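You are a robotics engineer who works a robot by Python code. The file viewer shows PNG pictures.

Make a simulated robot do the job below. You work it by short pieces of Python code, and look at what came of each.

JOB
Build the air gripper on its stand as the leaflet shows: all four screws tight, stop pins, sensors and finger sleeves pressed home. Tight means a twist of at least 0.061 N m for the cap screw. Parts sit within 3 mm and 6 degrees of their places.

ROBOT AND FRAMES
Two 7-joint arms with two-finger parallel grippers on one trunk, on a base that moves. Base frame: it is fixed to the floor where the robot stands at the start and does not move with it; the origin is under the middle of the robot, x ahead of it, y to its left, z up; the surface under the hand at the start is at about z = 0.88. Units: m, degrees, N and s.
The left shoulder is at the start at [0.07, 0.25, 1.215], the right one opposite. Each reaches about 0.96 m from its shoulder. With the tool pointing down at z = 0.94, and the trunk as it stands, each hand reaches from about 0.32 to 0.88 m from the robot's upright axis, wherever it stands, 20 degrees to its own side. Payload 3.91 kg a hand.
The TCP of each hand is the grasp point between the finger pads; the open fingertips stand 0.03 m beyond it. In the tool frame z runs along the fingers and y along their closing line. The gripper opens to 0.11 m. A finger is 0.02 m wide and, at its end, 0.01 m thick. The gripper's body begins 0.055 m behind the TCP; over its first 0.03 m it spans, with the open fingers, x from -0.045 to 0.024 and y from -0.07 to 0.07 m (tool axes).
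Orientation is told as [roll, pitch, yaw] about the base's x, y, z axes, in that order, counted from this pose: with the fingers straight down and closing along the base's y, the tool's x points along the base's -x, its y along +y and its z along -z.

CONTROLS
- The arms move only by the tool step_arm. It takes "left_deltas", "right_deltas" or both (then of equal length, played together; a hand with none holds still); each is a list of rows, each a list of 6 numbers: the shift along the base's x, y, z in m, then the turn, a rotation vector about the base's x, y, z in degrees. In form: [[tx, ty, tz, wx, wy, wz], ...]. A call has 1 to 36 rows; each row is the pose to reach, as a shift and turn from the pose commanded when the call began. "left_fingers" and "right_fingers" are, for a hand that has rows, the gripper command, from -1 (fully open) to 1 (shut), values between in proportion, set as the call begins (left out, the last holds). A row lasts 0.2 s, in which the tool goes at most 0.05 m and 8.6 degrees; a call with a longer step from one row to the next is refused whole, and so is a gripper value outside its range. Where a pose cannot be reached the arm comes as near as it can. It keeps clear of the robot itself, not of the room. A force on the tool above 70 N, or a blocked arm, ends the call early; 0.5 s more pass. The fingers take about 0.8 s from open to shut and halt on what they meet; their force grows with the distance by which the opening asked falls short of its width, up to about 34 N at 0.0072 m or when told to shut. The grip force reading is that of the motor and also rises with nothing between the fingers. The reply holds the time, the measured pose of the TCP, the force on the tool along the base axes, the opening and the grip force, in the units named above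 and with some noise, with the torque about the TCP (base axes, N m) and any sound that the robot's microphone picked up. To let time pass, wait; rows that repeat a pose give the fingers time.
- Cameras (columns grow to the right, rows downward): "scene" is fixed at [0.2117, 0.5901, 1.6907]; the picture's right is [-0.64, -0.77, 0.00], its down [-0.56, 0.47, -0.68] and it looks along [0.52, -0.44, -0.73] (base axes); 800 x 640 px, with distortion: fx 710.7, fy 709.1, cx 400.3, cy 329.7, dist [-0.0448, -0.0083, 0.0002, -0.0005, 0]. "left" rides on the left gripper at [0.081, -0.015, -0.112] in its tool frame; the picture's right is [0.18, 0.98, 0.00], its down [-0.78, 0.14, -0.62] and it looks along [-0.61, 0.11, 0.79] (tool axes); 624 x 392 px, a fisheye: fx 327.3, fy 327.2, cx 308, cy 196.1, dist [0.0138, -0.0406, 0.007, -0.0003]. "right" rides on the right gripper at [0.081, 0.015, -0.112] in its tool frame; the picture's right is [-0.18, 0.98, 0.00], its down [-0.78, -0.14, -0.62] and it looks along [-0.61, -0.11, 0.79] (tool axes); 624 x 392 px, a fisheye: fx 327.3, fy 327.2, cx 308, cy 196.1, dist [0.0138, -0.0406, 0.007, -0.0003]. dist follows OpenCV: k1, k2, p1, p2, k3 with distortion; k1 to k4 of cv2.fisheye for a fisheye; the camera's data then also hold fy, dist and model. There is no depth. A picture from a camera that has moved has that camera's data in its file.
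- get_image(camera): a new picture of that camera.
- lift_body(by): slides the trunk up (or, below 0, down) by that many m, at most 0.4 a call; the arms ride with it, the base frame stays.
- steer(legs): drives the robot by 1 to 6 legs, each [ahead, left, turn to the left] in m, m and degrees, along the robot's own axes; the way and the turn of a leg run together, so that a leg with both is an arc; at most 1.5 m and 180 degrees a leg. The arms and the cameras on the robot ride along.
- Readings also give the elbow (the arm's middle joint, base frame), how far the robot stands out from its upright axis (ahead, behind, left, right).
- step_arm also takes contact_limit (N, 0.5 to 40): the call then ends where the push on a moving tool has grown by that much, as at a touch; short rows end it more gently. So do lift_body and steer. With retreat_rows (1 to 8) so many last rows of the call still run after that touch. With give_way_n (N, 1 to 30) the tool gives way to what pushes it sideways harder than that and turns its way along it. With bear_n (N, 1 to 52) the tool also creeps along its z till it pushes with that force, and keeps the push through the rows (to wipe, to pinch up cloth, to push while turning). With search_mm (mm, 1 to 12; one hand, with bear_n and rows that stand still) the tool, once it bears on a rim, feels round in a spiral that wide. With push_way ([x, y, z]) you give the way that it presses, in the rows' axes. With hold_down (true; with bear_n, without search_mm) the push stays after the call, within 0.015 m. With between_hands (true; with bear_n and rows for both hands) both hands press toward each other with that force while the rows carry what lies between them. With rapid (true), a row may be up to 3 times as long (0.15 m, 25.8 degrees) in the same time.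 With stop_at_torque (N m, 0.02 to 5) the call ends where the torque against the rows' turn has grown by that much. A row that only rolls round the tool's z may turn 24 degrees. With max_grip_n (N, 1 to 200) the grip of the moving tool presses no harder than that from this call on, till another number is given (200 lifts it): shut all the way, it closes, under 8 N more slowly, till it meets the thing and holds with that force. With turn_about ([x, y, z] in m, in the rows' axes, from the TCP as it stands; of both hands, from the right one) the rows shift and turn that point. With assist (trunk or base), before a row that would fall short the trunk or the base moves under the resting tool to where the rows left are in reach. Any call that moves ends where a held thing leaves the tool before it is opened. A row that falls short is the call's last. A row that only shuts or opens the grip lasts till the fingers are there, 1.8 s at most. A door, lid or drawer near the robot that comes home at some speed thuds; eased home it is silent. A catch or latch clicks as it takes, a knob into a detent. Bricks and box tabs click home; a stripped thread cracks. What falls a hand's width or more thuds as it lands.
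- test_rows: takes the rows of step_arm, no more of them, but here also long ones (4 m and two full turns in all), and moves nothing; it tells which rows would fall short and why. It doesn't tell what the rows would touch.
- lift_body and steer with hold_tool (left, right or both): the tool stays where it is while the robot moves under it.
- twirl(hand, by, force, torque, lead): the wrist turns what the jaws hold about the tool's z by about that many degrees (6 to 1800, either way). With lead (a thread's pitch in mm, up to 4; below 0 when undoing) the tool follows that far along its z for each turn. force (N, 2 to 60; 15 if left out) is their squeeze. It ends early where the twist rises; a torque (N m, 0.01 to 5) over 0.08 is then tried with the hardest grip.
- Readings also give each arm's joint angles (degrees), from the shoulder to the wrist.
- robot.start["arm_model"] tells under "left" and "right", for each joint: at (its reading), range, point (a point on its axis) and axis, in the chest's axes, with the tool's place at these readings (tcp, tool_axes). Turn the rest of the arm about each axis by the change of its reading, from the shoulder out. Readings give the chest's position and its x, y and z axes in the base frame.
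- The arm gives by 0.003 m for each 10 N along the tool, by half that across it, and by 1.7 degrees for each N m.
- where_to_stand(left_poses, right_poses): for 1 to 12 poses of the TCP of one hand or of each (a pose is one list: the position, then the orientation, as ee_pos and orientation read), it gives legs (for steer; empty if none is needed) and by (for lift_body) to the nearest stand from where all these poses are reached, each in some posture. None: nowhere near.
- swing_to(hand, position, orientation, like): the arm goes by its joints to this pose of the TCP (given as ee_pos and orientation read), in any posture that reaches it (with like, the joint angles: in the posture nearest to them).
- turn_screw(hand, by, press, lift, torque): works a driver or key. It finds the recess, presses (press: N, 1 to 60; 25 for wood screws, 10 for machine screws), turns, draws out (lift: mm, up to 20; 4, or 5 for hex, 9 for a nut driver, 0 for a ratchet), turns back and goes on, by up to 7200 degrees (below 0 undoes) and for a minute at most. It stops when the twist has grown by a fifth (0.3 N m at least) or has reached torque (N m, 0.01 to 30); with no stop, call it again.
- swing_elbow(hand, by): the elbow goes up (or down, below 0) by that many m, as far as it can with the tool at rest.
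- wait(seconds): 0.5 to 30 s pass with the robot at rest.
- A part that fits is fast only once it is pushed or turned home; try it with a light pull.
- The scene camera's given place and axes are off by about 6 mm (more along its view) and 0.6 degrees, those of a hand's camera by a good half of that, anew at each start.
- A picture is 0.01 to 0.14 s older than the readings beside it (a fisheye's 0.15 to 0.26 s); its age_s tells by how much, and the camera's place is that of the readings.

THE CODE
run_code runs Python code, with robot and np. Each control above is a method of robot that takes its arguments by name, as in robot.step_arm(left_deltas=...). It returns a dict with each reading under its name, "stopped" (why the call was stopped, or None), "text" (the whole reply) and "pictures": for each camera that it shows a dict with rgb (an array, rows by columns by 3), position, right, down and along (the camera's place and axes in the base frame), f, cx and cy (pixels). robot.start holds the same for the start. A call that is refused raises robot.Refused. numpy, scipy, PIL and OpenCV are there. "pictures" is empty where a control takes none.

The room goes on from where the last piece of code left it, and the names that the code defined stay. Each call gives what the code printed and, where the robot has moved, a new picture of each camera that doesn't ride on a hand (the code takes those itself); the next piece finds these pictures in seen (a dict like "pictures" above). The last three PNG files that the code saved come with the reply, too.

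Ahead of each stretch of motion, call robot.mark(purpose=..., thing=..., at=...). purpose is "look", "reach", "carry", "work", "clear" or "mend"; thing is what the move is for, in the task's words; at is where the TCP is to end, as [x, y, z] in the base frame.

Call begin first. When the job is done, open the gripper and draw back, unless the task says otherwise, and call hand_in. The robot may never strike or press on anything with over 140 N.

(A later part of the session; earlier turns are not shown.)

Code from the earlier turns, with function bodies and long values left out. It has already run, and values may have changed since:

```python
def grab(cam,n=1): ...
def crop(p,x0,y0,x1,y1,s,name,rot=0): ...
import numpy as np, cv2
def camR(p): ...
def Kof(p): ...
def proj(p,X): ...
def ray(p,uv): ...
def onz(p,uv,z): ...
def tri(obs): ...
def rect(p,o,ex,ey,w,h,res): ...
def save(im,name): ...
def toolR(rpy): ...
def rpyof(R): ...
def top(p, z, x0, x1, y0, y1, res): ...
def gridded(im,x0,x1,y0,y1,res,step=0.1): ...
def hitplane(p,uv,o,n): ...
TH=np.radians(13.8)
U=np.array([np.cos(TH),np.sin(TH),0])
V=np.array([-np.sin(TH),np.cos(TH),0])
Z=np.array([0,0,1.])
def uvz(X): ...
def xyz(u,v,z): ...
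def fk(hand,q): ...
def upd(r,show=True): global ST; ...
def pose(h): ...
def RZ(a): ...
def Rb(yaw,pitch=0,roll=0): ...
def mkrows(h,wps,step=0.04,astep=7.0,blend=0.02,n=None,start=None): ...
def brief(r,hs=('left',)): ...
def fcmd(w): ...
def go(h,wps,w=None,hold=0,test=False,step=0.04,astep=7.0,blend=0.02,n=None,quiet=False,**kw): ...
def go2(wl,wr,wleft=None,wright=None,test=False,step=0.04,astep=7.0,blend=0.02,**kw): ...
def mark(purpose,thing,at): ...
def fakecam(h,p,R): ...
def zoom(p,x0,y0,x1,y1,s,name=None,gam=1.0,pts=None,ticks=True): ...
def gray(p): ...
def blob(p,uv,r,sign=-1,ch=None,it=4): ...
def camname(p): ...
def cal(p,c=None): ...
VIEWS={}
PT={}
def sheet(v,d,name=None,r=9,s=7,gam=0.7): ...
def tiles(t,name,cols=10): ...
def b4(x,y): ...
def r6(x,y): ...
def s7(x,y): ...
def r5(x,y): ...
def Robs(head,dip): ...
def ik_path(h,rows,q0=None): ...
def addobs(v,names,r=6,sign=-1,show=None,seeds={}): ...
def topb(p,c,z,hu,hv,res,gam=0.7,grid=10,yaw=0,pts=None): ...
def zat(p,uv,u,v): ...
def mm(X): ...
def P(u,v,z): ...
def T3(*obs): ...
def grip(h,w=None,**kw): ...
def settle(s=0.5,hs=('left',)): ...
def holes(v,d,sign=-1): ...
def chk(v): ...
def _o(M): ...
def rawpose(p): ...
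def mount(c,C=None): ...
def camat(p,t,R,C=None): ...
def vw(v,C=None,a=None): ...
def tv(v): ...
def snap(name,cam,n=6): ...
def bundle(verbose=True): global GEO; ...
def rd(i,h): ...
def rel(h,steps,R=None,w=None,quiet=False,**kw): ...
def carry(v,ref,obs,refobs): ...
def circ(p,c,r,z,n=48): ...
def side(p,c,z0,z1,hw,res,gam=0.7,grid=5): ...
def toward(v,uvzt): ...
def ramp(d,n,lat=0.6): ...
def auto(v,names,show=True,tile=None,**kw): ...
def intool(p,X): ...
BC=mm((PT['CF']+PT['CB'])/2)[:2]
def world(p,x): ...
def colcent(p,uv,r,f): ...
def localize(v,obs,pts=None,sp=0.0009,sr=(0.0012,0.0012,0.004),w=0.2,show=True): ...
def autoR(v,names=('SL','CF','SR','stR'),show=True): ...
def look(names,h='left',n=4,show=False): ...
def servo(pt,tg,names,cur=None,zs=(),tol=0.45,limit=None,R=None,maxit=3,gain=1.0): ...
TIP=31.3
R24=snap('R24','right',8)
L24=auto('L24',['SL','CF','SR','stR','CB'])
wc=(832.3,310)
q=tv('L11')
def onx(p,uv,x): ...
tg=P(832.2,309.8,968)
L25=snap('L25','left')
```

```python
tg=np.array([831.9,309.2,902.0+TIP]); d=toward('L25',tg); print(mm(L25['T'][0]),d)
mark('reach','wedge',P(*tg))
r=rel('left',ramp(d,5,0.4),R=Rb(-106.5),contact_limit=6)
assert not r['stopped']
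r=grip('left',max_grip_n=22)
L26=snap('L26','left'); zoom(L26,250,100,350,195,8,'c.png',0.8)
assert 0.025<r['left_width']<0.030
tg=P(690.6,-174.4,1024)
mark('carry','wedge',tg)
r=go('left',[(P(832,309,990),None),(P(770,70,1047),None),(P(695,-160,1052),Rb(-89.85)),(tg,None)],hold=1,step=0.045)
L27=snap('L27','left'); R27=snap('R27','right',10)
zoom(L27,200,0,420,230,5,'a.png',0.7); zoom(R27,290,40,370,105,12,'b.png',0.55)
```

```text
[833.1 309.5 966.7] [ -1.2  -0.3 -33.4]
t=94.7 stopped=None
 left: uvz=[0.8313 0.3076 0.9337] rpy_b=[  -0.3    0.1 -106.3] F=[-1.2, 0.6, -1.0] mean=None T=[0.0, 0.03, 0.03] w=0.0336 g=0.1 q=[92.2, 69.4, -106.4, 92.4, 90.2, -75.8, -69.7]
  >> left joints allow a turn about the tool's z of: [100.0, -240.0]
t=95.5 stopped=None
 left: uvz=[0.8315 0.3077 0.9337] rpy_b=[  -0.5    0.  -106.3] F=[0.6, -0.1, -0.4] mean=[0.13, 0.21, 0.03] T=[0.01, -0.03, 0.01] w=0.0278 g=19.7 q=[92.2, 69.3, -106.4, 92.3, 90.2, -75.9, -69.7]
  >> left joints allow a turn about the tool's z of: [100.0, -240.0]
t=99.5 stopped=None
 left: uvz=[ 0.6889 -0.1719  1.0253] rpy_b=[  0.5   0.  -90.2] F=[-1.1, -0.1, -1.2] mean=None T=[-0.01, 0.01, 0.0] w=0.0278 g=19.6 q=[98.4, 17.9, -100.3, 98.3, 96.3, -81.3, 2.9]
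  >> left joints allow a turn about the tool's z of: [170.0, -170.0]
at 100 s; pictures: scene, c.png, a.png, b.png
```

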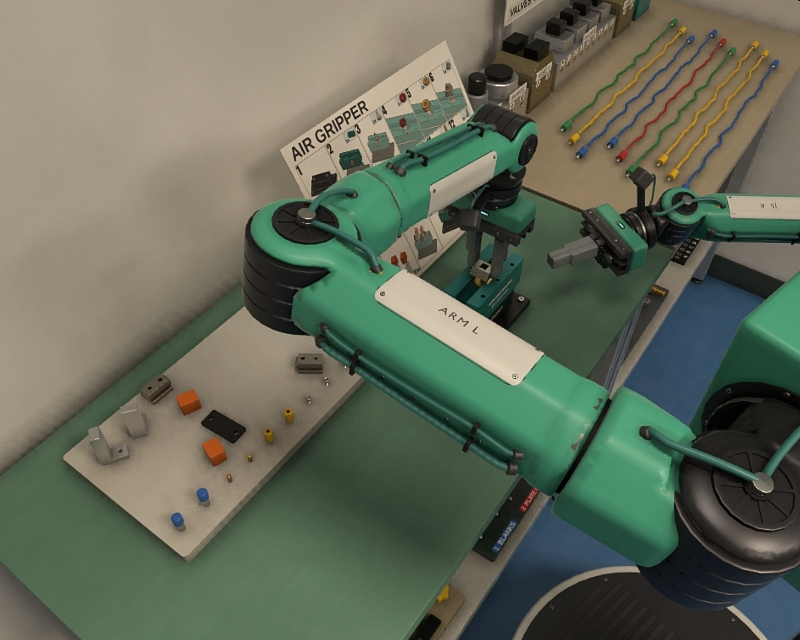

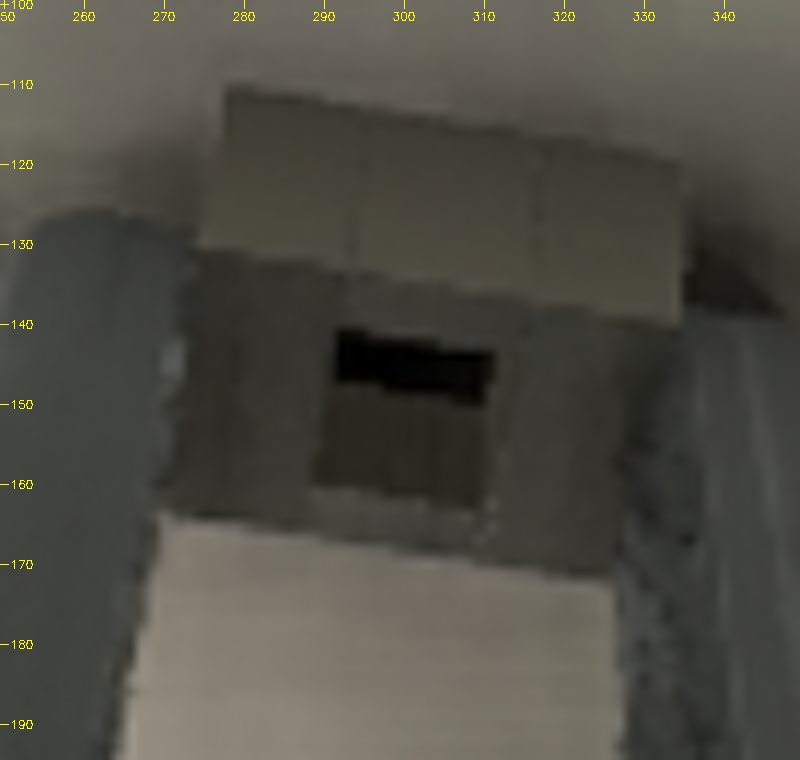

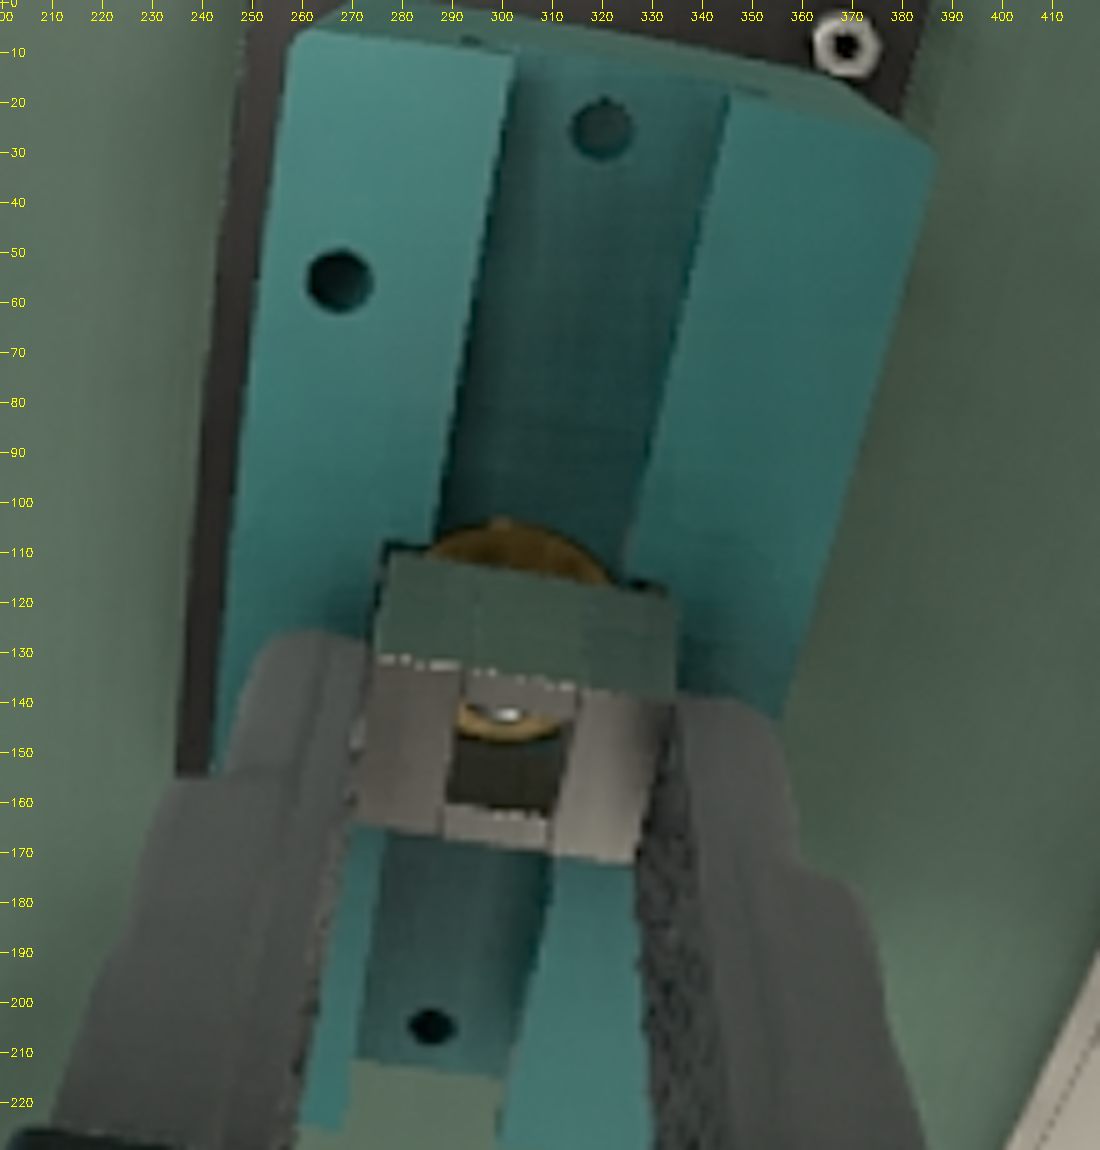

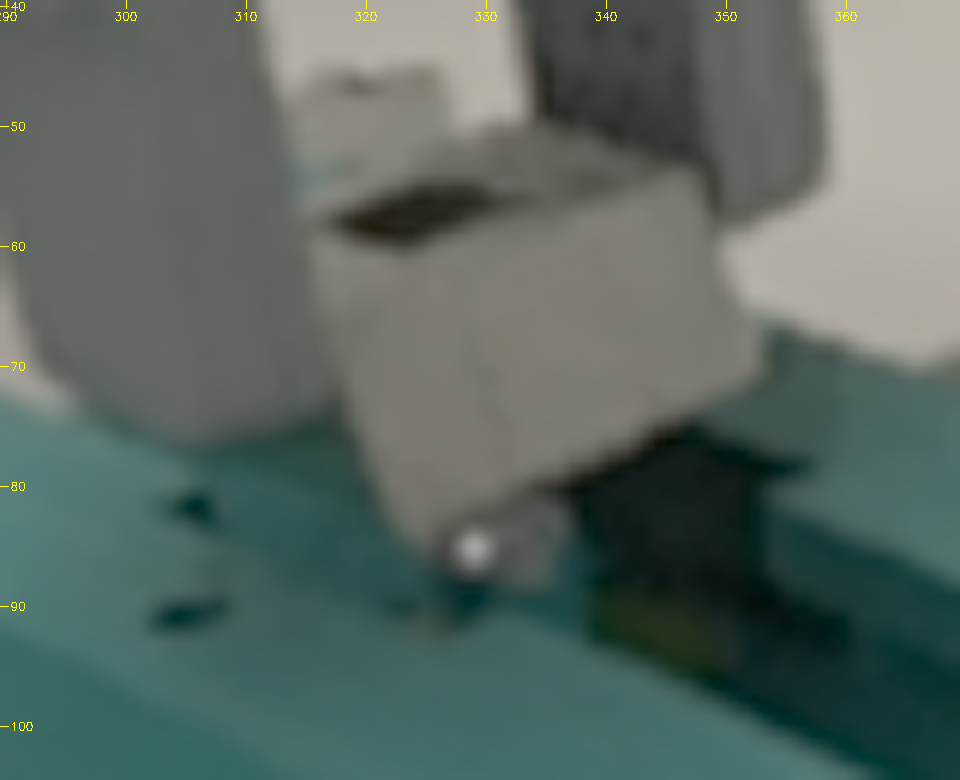

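```python
PT['stL']=P(690.6,-115.8,966.4); PT['stR']=P(690.45,-232.55,966.4)
BN2=['SL','stL','stR']
L27=auto('L27',BN2); R27=autoR('R27')
X,e=tri([(L27,(327,171.8)),(R27,(347.7,53.7))]); print('top far corner',mm(X),intool(L27,X),e)
X,e=tri([(L27,(300.7,151.8)),(R27,(325,57))]); print('hole',mm(X),intool(L27,X),e)
for z in (24,25,26,27):
    print(z,[(onz(tv('L27'),uv,z/1000)*1000).round(1)[:2].tolist() for uv in ((269.5,163.3),(327,171.8),(274.5,130.5),(334.7,140.3),(300.7,151.8))],[(onz(tv('L27'),uv,(z+13)/1000)*1000).round(1)[:2].tolist() for uv in ((277.7,110),(335,119.5))])
def wedgepts(p,x0,z0):
    l=[[x0+sx*9.5,0.2+sy*14,z0] for sx in(-1,1) for sy in(-1,1)]+[[x0+sx*14.7,0.2+sy*14,z0+13] for sx in(-1,1) for sy in(-1,1)]+[[x0+sx*5.3,0.2+sy*5.3,z0] for sx in(-1,1) for sy in(-1,1)]
    return np.array([world(p,a) for a in l])
wx=(onz(tv('L27'),(300.7,151.8),0.0255)*1000)[0]
zoom(R27,290,40,370,105,12,'b.png',0.55,pts=proj(R27,wedgepts(L27,wx,25.5))); zoom(L27,250,95,350,185,9,'a.png',0.7,pts=proj(L27,wedgepts(L27,wx,25.5)))
```

```text
L27 adj [ 1.5 -1.   0.3] [ 0.   -0.01 -0.18] res {'SL': [-0.0, 0.03], 'stL': [0.05, -0.0], 'stR': [-0.03, -0.01]} tcp [ 690.8 -172.6 1024.8] rpy [  0.46   0.07 -90.31]
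R27 adj [-1.1  0.8 -1. ] [ 0.02  0.02 -0.06] res {'SL': [0.23, -0.11], 'CF': [-0.26, -0.13], 'SR': [0.21, 0.09], 'stR': [-0.23, 0.14]} tcp [ 606.  -274.4  990.9] rpy [  -1.28   84.08 -124.11]
top far corner [ 705.7 -180.6  998.6] [-7.99 14.77 26.32] [array([0.1, 0. ]), array([-0.,  0.])]
hole [ 691.1 -171.6  998.7] [ 0.98  0.13 26.13] [array([0.5, 0.4]), array([-0.4,  0.2])]
24 [[-6.6, -14.1], [-6.5, 14.3], [11.5, -13.9], [11.4, 14.0], [2.4, -0.3]] [[16.0, -14.2], [16.1, 14.0]]
25 [[-7.3, -14.1], [-7.1, 14.5], [10.9, -14.0], [10.9, 14.2], [1.8, -0.2]] [[15.6, -14.2], [15.6, 14.2]]
26 [[-7.9, -14.1], [-7.8, 14.7], [10.4, -14.0], [10.4, 14.4], [1.2, -0.2]] [[15.2, -14.2], [15.2, 14.4]]
27 [[-8.6, -14.2], [-8.4, 14.9], [9.9, -14.0], [9.9, 14.6], [0.7, -0.1]] [[14.7, -14.2], [14.7, 14.5]]
at 100 s; pictures: b.png, a.png
```

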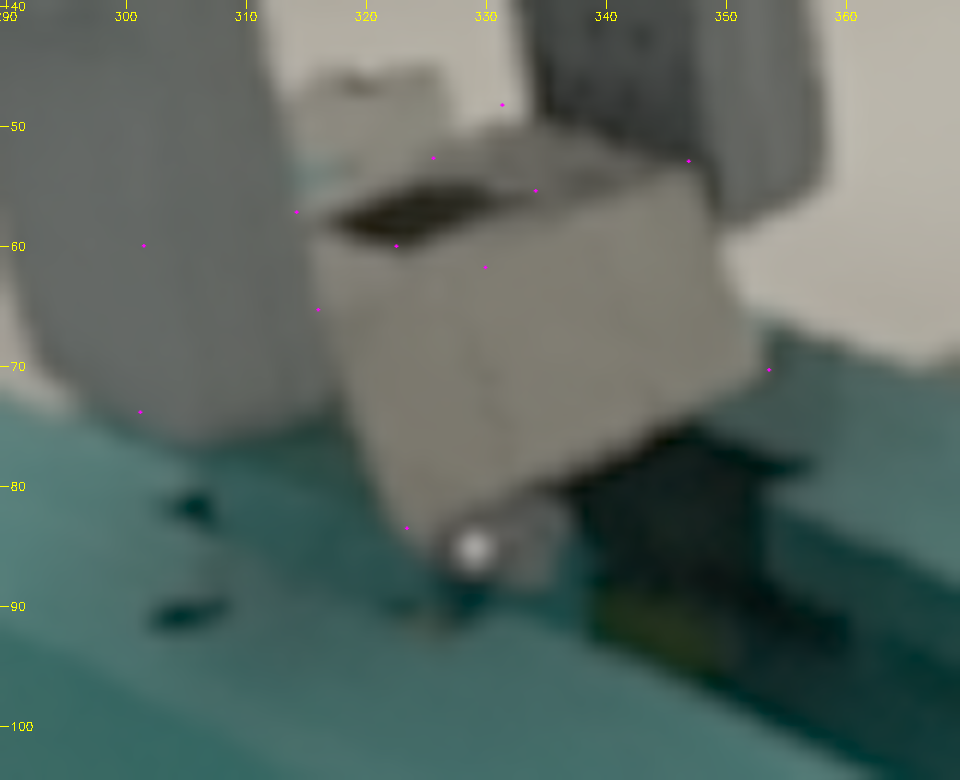

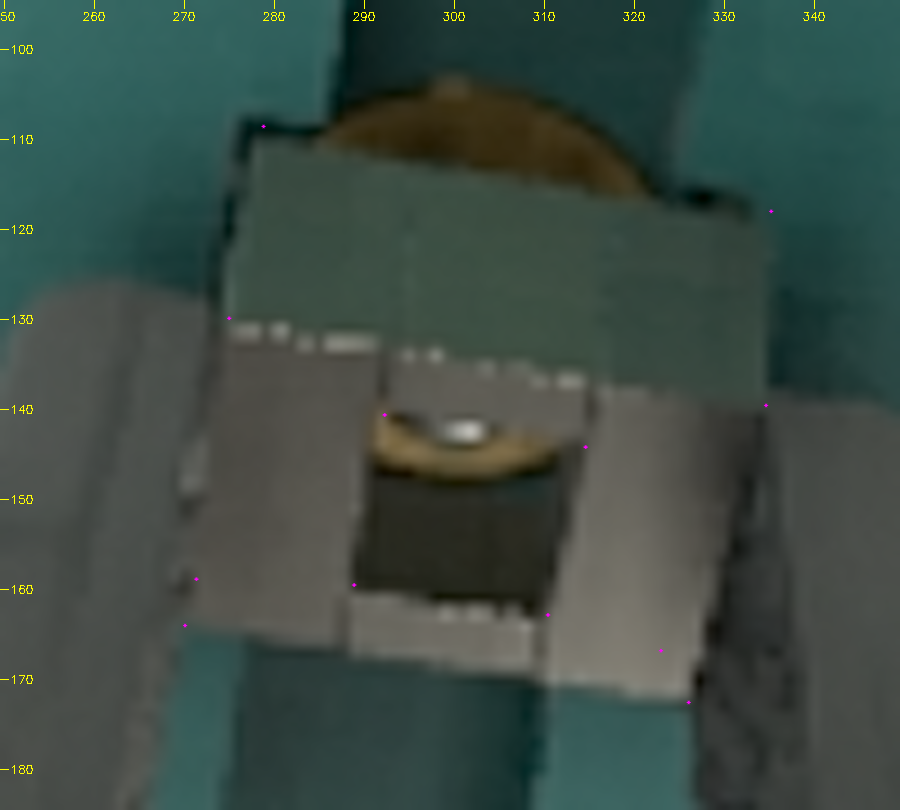

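```python
def servo(pt,tg,names,cur=None,zs=(),tol=0.45,limit=None,R=None,maxit=3,ztol=1.5):
    p=cur or look(names)
    for i in range(len(zs)+maxit-1):
        c=mm(world(p,pt)); z=zs[min(i,len(zs)-1)]; d=np.array([tg[0]-c[0],tg[1]-c[1],z-c[2]])
        if i>=len(zs) and np.abs(d[:2]).max()<tol and abs(d[2])<ztol: break
        n=int(np.clip(np.ceil(abs(d[2])/3.0),1,8)); rows=ramp(d,n,lat=0.4)+[tuple(d)]
        kw={} if limit is None else dict(contact_limit=limit)
        r=rel('left',rows,R=R if i==0 else None,quiet=True,**kw); p=look(names)
        print(' step',d.round(1),'->',mm(world(p,pt)),rpyof(RZ(-np.degrees(TH))@p['T'][1]).round(2),'F',r['left_ft_force'],r['stopped'] or '')
        if r['stopped'] or r['left_ft_force'][2]>2.5: break
    return p
wb=np.array([1.2,0.2,39.1])
p=servo(wb,(690.5,-174.2),BN2,L27,zs=(982.5,),R=Rb(-89.95))
c=mm(world(p,wb)); d=np.array([690.5-c[0],-174.2-c[1],973.8-c[2]])
r=rel('left',[(d[0],d[1],d[2]*t) for t in (0.2,0.4,0.6,0.8,0.95,1,1)],contact_limit=4)
p=look(BN2); print(mm(world(p,wb)))
R28=snap('R28','right',8)
zoom(p,250,95,350,185,9,'a.png',0.7); zoom(R28,290,45,370,110,12,'b.png',0.55)
```

```text
step [-0.8 -2.9 -3.2] -> [ 690.5 -173.5  982.6] [ -0.31   0.18 -89.86] F [0.2, -0.1, -1.0] 
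 step [ 0.  -0.7 -0.1] -> [ 690.3 -173.6  981.7] [ -0.17   0.16 -89.81] F [-0.7, -0.7, -0.8] 
 step [ 0.2 -0.6  0.8] -> [ 690.6 -174.   981.6] [ -0.22   0.19 -89.83] F [-0.8, 0.6, -0.3] 
t=103.0 stopped=None
 left: uvz=[ 0.6903 -0.1776  1.0142] rpy_b=[ -0.2   0.2 -89.8] F=[-0.1, -0.3, -0.6] mean=None T=[-0.02, 0.02, 0.0] w=0.0278 g=19.9 q=[97.3, 17.0, -100.5, 97.1, 96.0, -81.0, 3.1]
  >> left joints allow a turn about the tool's z of: [170.0, -170.0]
[ 690.4 -174.7  974.8]
at 103 s; pictures: scene, a.png, b.png
```

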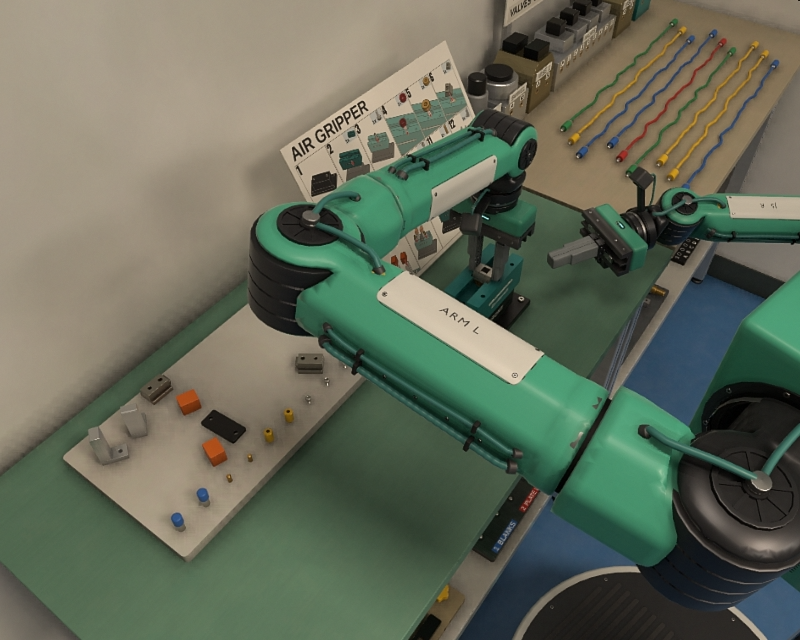

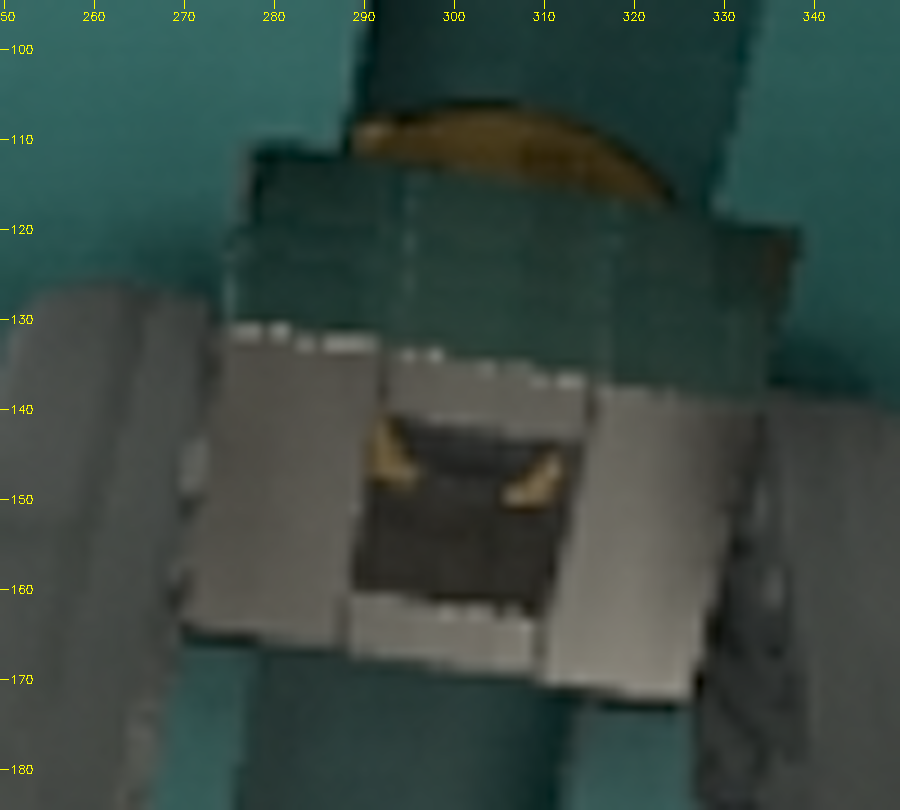

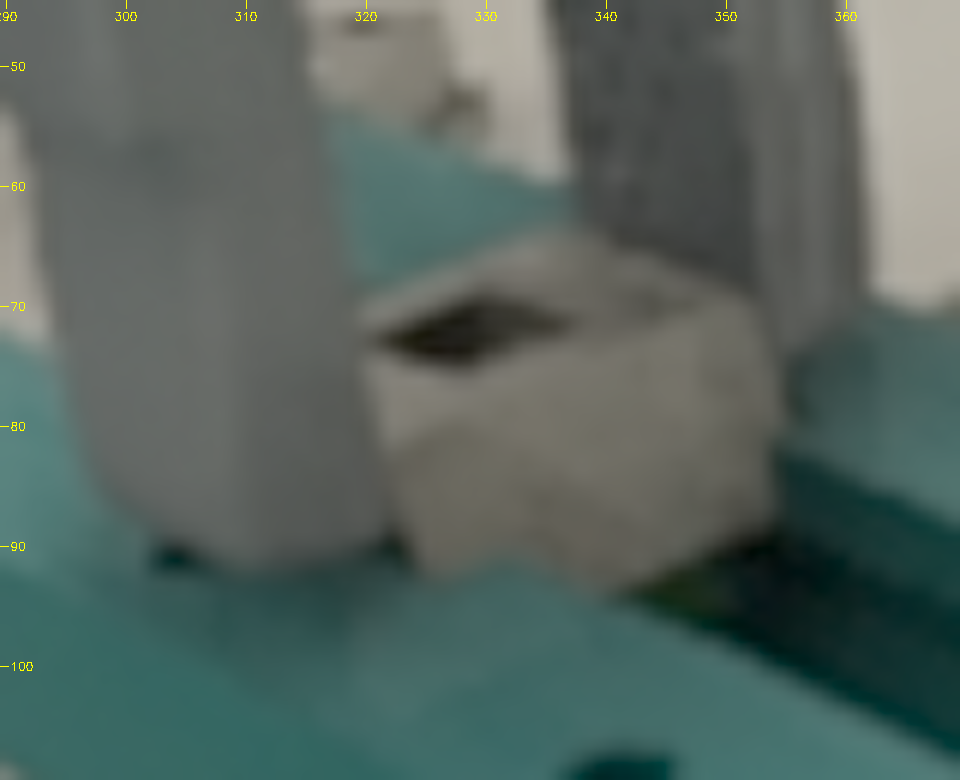

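```python
mark('clear','wedge',P(690.5,-175.5,1022))
r=rel('left',[(0,0,-0.5),(0,0,-0.5),(0,0,-0.5),(0,0,3),(0,0,7),(0,0,8),(0,0,8)],w=0.036)
p=look(BN2,show=True); R29=snap('R29','right',10); R29=autoR('R29')
wp_=np.array([P(690.5+a,-174.2+b_,979.4) for a in(-14.2,14.2) for b_ in (-9.2,9.2)])
save(np.hstack([zoom(p,250,85,350,175,8,None,0.7,pts=proj(p,wp_)),zoom(R29,295,50,365,122,10,None,0.55,pts=proj(R29,wp_))]),'a.png')
jd,js=mm(PT['j2d']),mm(PT['j2s']); jy=np.degrees(np.arctan2(jd[1]-js[1],jd[0]-js[0])); print(jd,js,jy,np.linalg.norm(jd-js))
jc=(jd+js)/2
save(np.hstack([topb(vw(v),jc,913.3,30,22,0.09,0.7,5,yaw=jy) for v in ('L10','L6','L3')]),'b.png')
save(np.hstack([topb(vw(v),jc,894.8,34,25,0.1,0.7,5,yaw=jy) for v in ('L10','L6','L3')]),'c.png')
```

```text
t=104.8 stopped=None
 left: uvz=[ 0.6905 -0.178   1.0207] rpy_b=[ -0.2   0.3 -89.8] F=[0.1, 0.2, 0.4] mean=None T=[-0.03, -0.01, -0.03] w=0.0362 g=0.0 q=[97.7, 17.0, -99.9, 97.1, 96.6, -81.7, 3.0]
  >> left joints allow a turn about the tool's z of: [170.0, -170.0]
L109 adj [0.2 1.4 0.4] [-0.01  0.   -0.18] res {'SL': [0.08, -0.02], 'stL': [-0.03, -0.04], 'stR': [-0.06, 0.06]} tcp [ 690.2 -176.7 1021. ] rpy [ -0.38   0.31 -89.82]
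R29 adj [-1.1  1.1 -0.9] [ 0.02  0.02 -0.06] res {'SL': [0.17, -0.04], 'CF': [-0.16, -0.17], 'SR': [0.23, -0.04], 'stR': [-0.31, 0.28]} tcp [ 606.1 -274.2  990.9] rpy [  -1.37   84.08 -124.19]
[843.4  69.5 913.7] [828.   58.6 913.8] 35.29056259190138 18.86743225772917
at 105 s; pictures: scene, a.png, b.png, c.png
```

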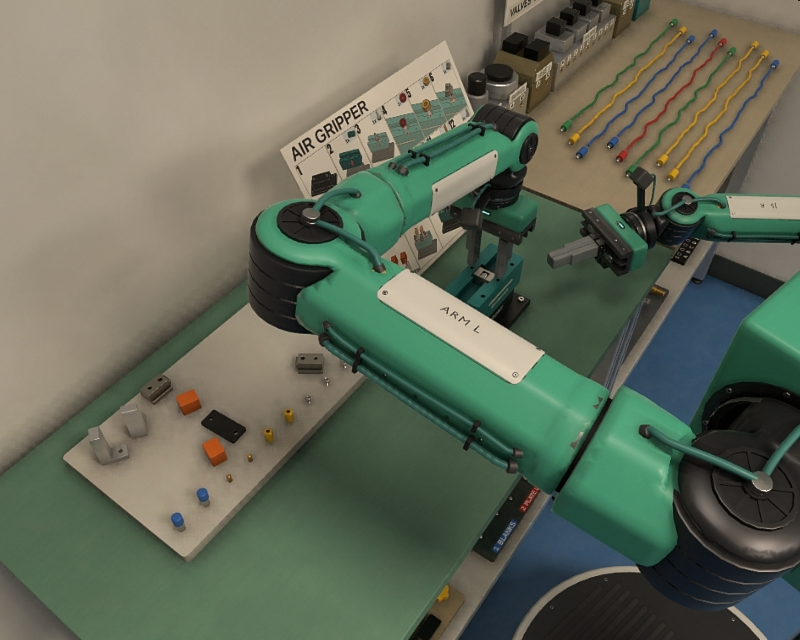

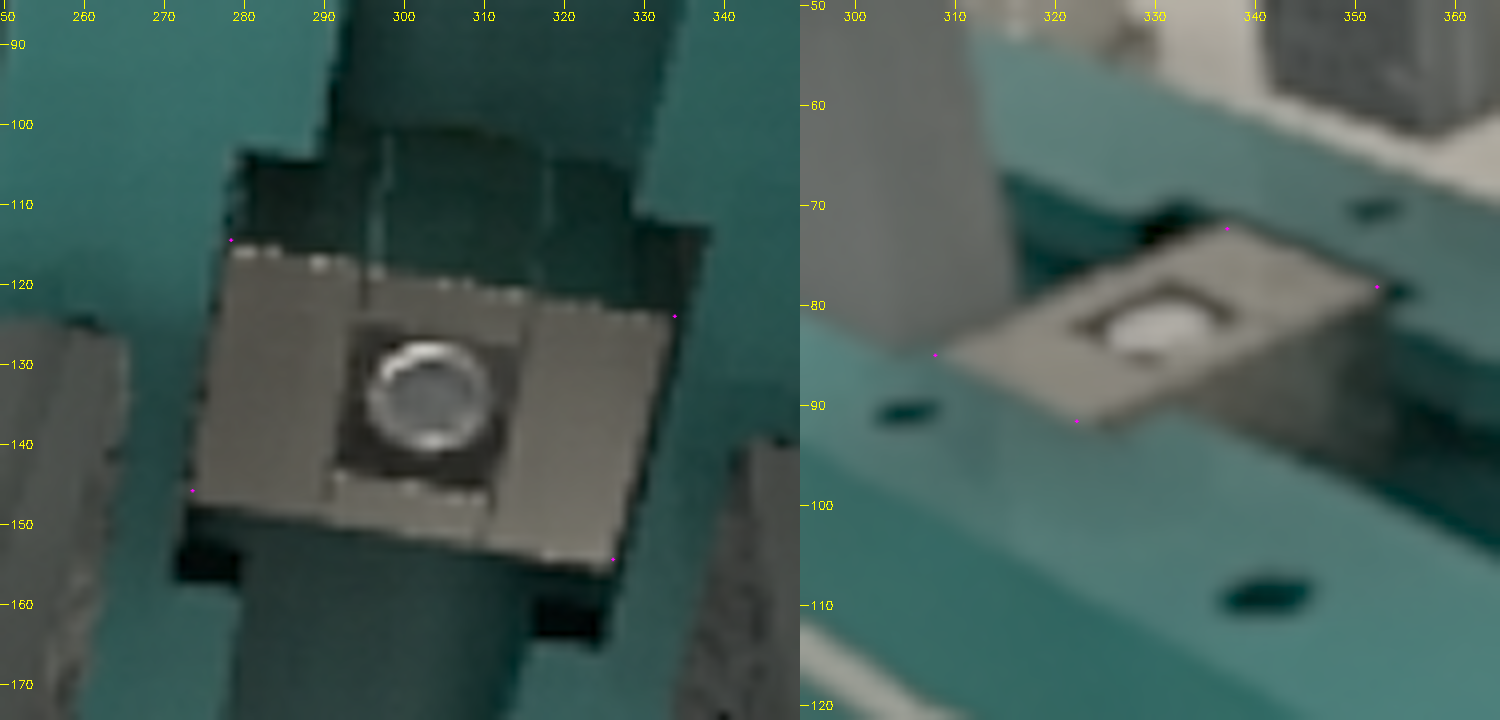

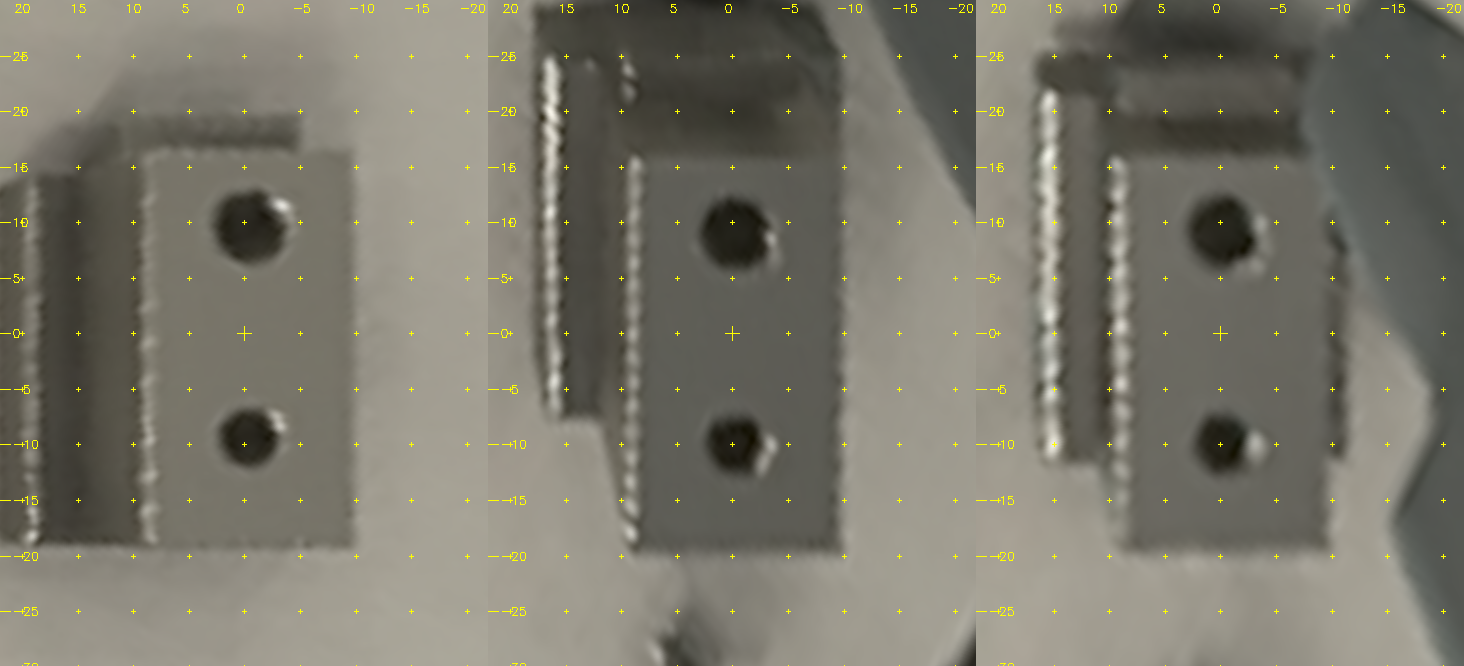

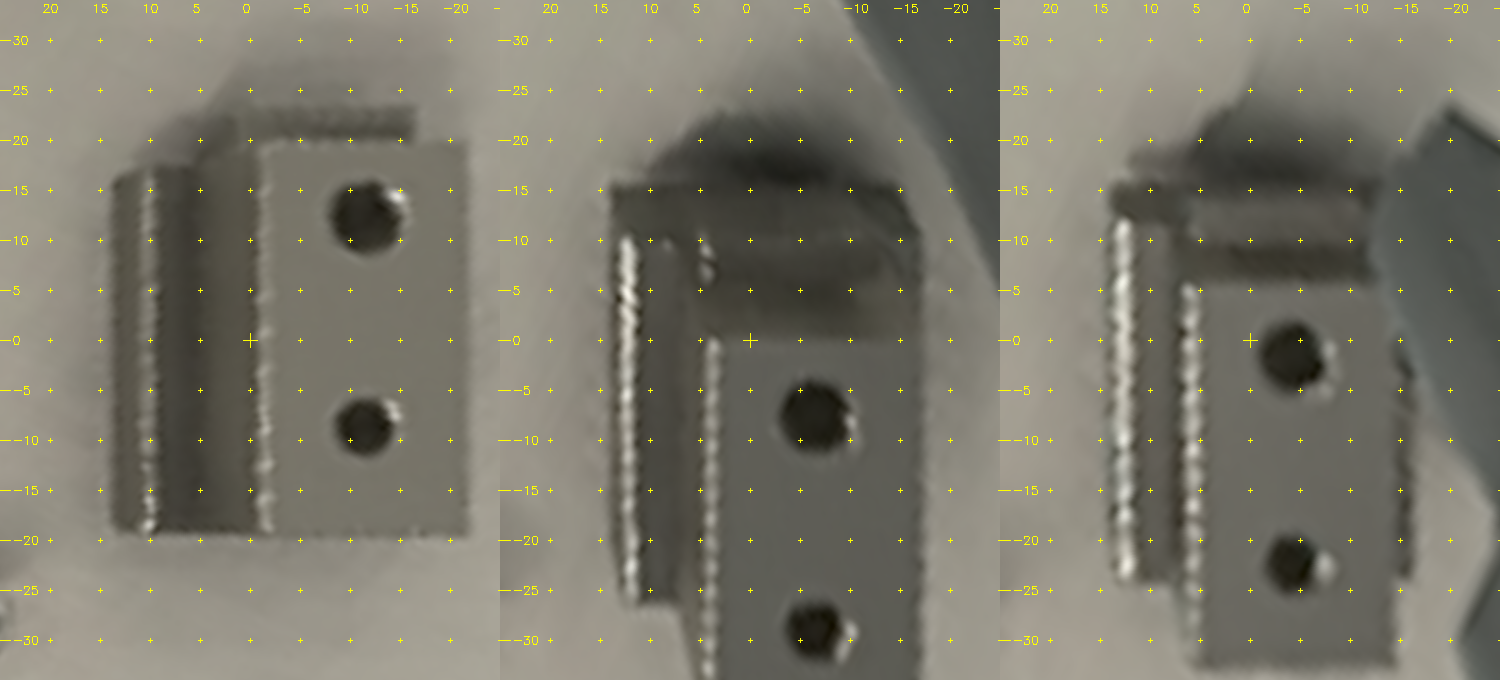

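```python
def plane(p,o,ex,ey,x0,x1,y0,y1,res,gam=0.6,grid=5):
    """view on plane o + x*ex + y*ey (mm; y up)"""
    q=dict(p); q['rgb']=p['f32'].astype(np.float32)
    im=rect(q,o+ex*x0/1000+ey*y1/1000,ex,-ey,(x1-x0)/1000,(y1-y0)/1000,res/1000)
    im=(np.clip(im/255,0,1)**gam*255).astype(np.uint8)
    for y in np.arange(np.ceil(y0/grid)*grid,y1,grid):
        j=int(round((y1-y)/res)); cv2.putText(im,f'{y:g}',(2,j+4),0,0.4,(255,255,0),1)
        for x in np.arange(np.ceil(x0/grid)*grid,x1,grid): cv2.drawMarker(im,(int(round((x-x0)/res)),j),(255,255,0),cv2.MARKER_CROSS,5 if (x or y) else 13,1)
    for x in np.arange(np.ceil(x0/grid)*grid,x1,grid): cv2.putText(im,f'{x:g}',(int((x-x0)/res)-8,12),0,0.4,(255,255,0),1)
    return im
o=P(690.4,-174.2-65.6,980.75)
save(np.vstack([plane(R29,o,U,Z,-34,34,-22,5,0.06,0.5),plane(vw('R10'),o,U,Z,-34,34,-22,5,0.06,0.5)]),'a.png')
Uj=RZ(jy)@U; Vj=RZ(jy)@V; oj=P(jc[0],jc[1],913.75)
save(np.vstack([np.hstack([plane(vw('L10'),oj+Vj*0.0139,Uj,Z,-25,28,-23,4,0.075),plane(vw('L10'),oj+Vj*0.0094,Uj,Z,-25,28,-23,4,0.075)]),
  np.hstack([plane(vw('L6'),oj+Uj*0.0161,Vj,Z,-25,28,-23,4,0.075),plane(vw('S0'),oj+Vj*0.0139,Uj,Z,-25,28,-23,4,0.075)])]),'b.png')
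zoom(vw('L25'),440,30,570,245,5,'c.png',0.7)
```

```text
at 105 s; pictures: a.png, b.png, c.png
```

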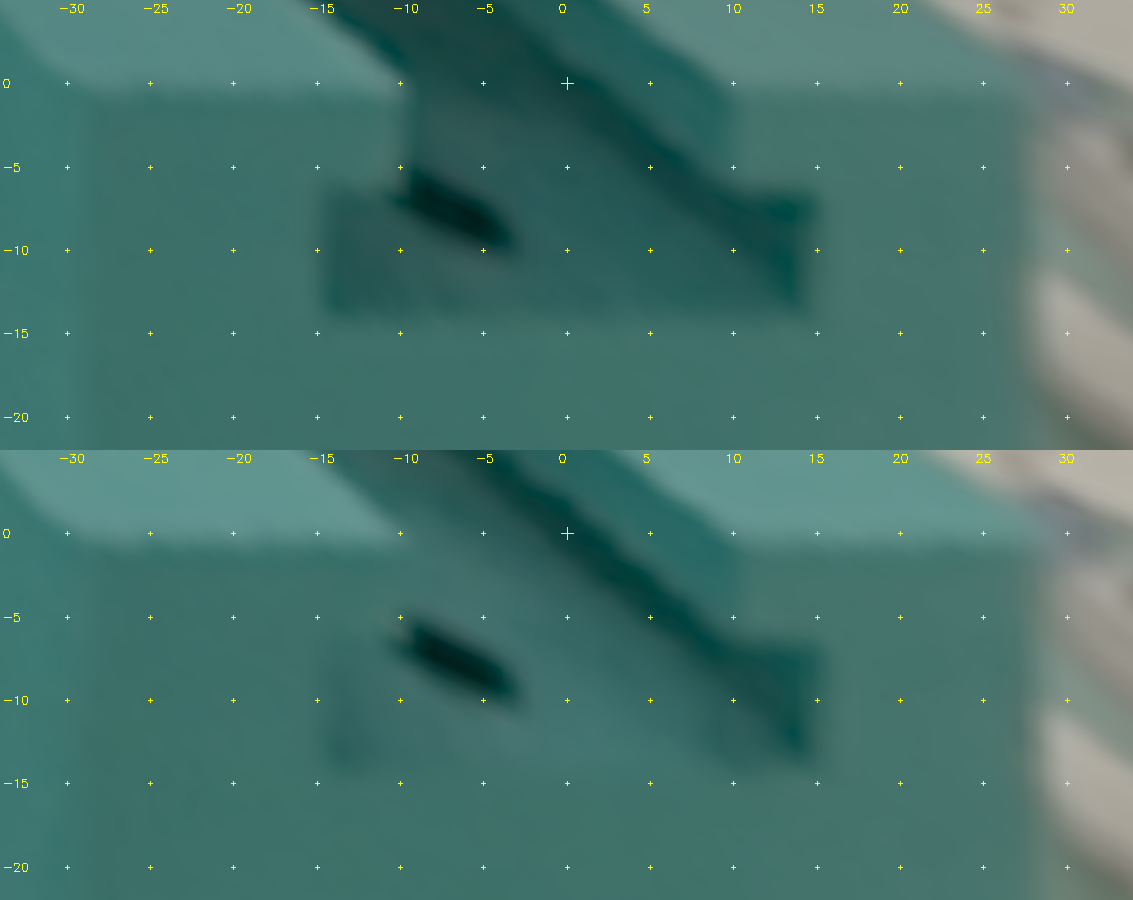

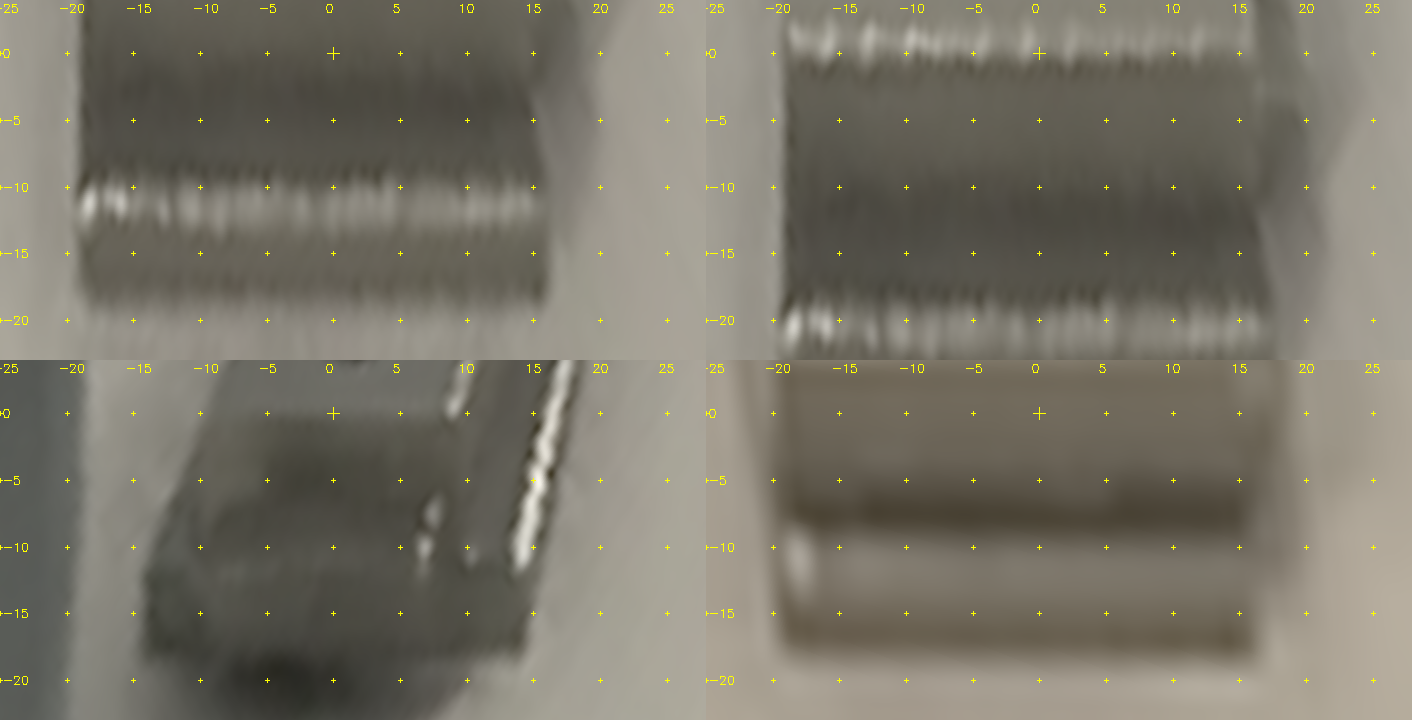

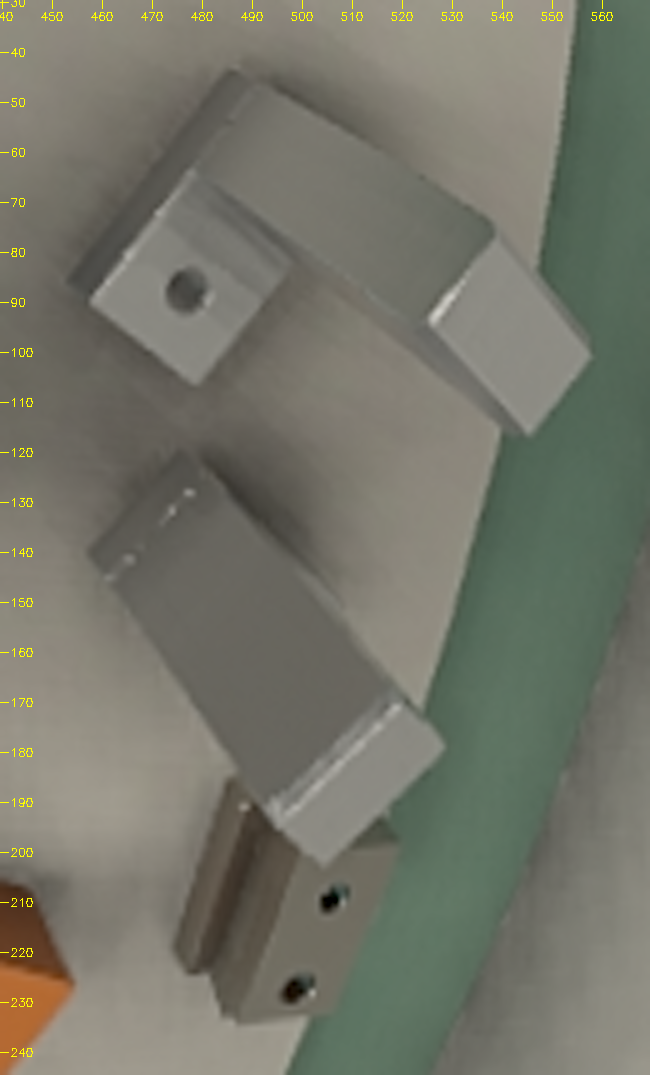

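```python
print('wall',mm(onz(vw('S0'),[(3,473),(100,396),(200,316)],0.8825)))
tg=P(jc[0],jc[1],965)
mark('reach','jaw',tg)
r=go('left',[(P(692,-170,1046),None),(P(755,-30,1046),Rb(-115)),(P(828,56,1005),Rb(jy-180)),(tg,None)],hold=1,step=0.04,astep=8,w=0.032)
L30=snap('L30','left'); L30=auto('L30',['j2s','j2d','sen1','sen2'],tile='b.png')
zoom(L30,0,0,624,260,2.4,'a.png',0.8,pts=list(VIEWS['L30']['obs'].values()))
```

```text
wall [[1054.3  440.2  882.5]
 [1053.3  279.1  882.5]
 [1054.1   81.2  882.5]]
t=108.1 stopped=None
 left: uvz=[0.8353 0.064  0.9658] rpy_b=[   0.1   -0.3 -144.5] F=[0.4, -0.3, -0.7] mean=None T=[-0.02, -0.02, -0.01] w=0.0318 g=0.0 q=[92.1, 44.8, -101.5, 92.6, 91.2, -79.6, -83.2]
  >> left joints allow a turn about the tool's z of: [80.0, -250.0]
L30 adj [-0.   0.3  0.2] [ 0.02 -0.01 -0.18] res {'j2s': [-0.02, -0.11], 'j2d': [-0.02, 0.22], 'sen1': [0.26, -0.23], 'sen2': [-0.26, 0.1]} tcp [835.6  64.6 966.3] rpy [   0.06   -0.21 -144.58]
at 108 s; pictures: scene, b.png, a.png
```

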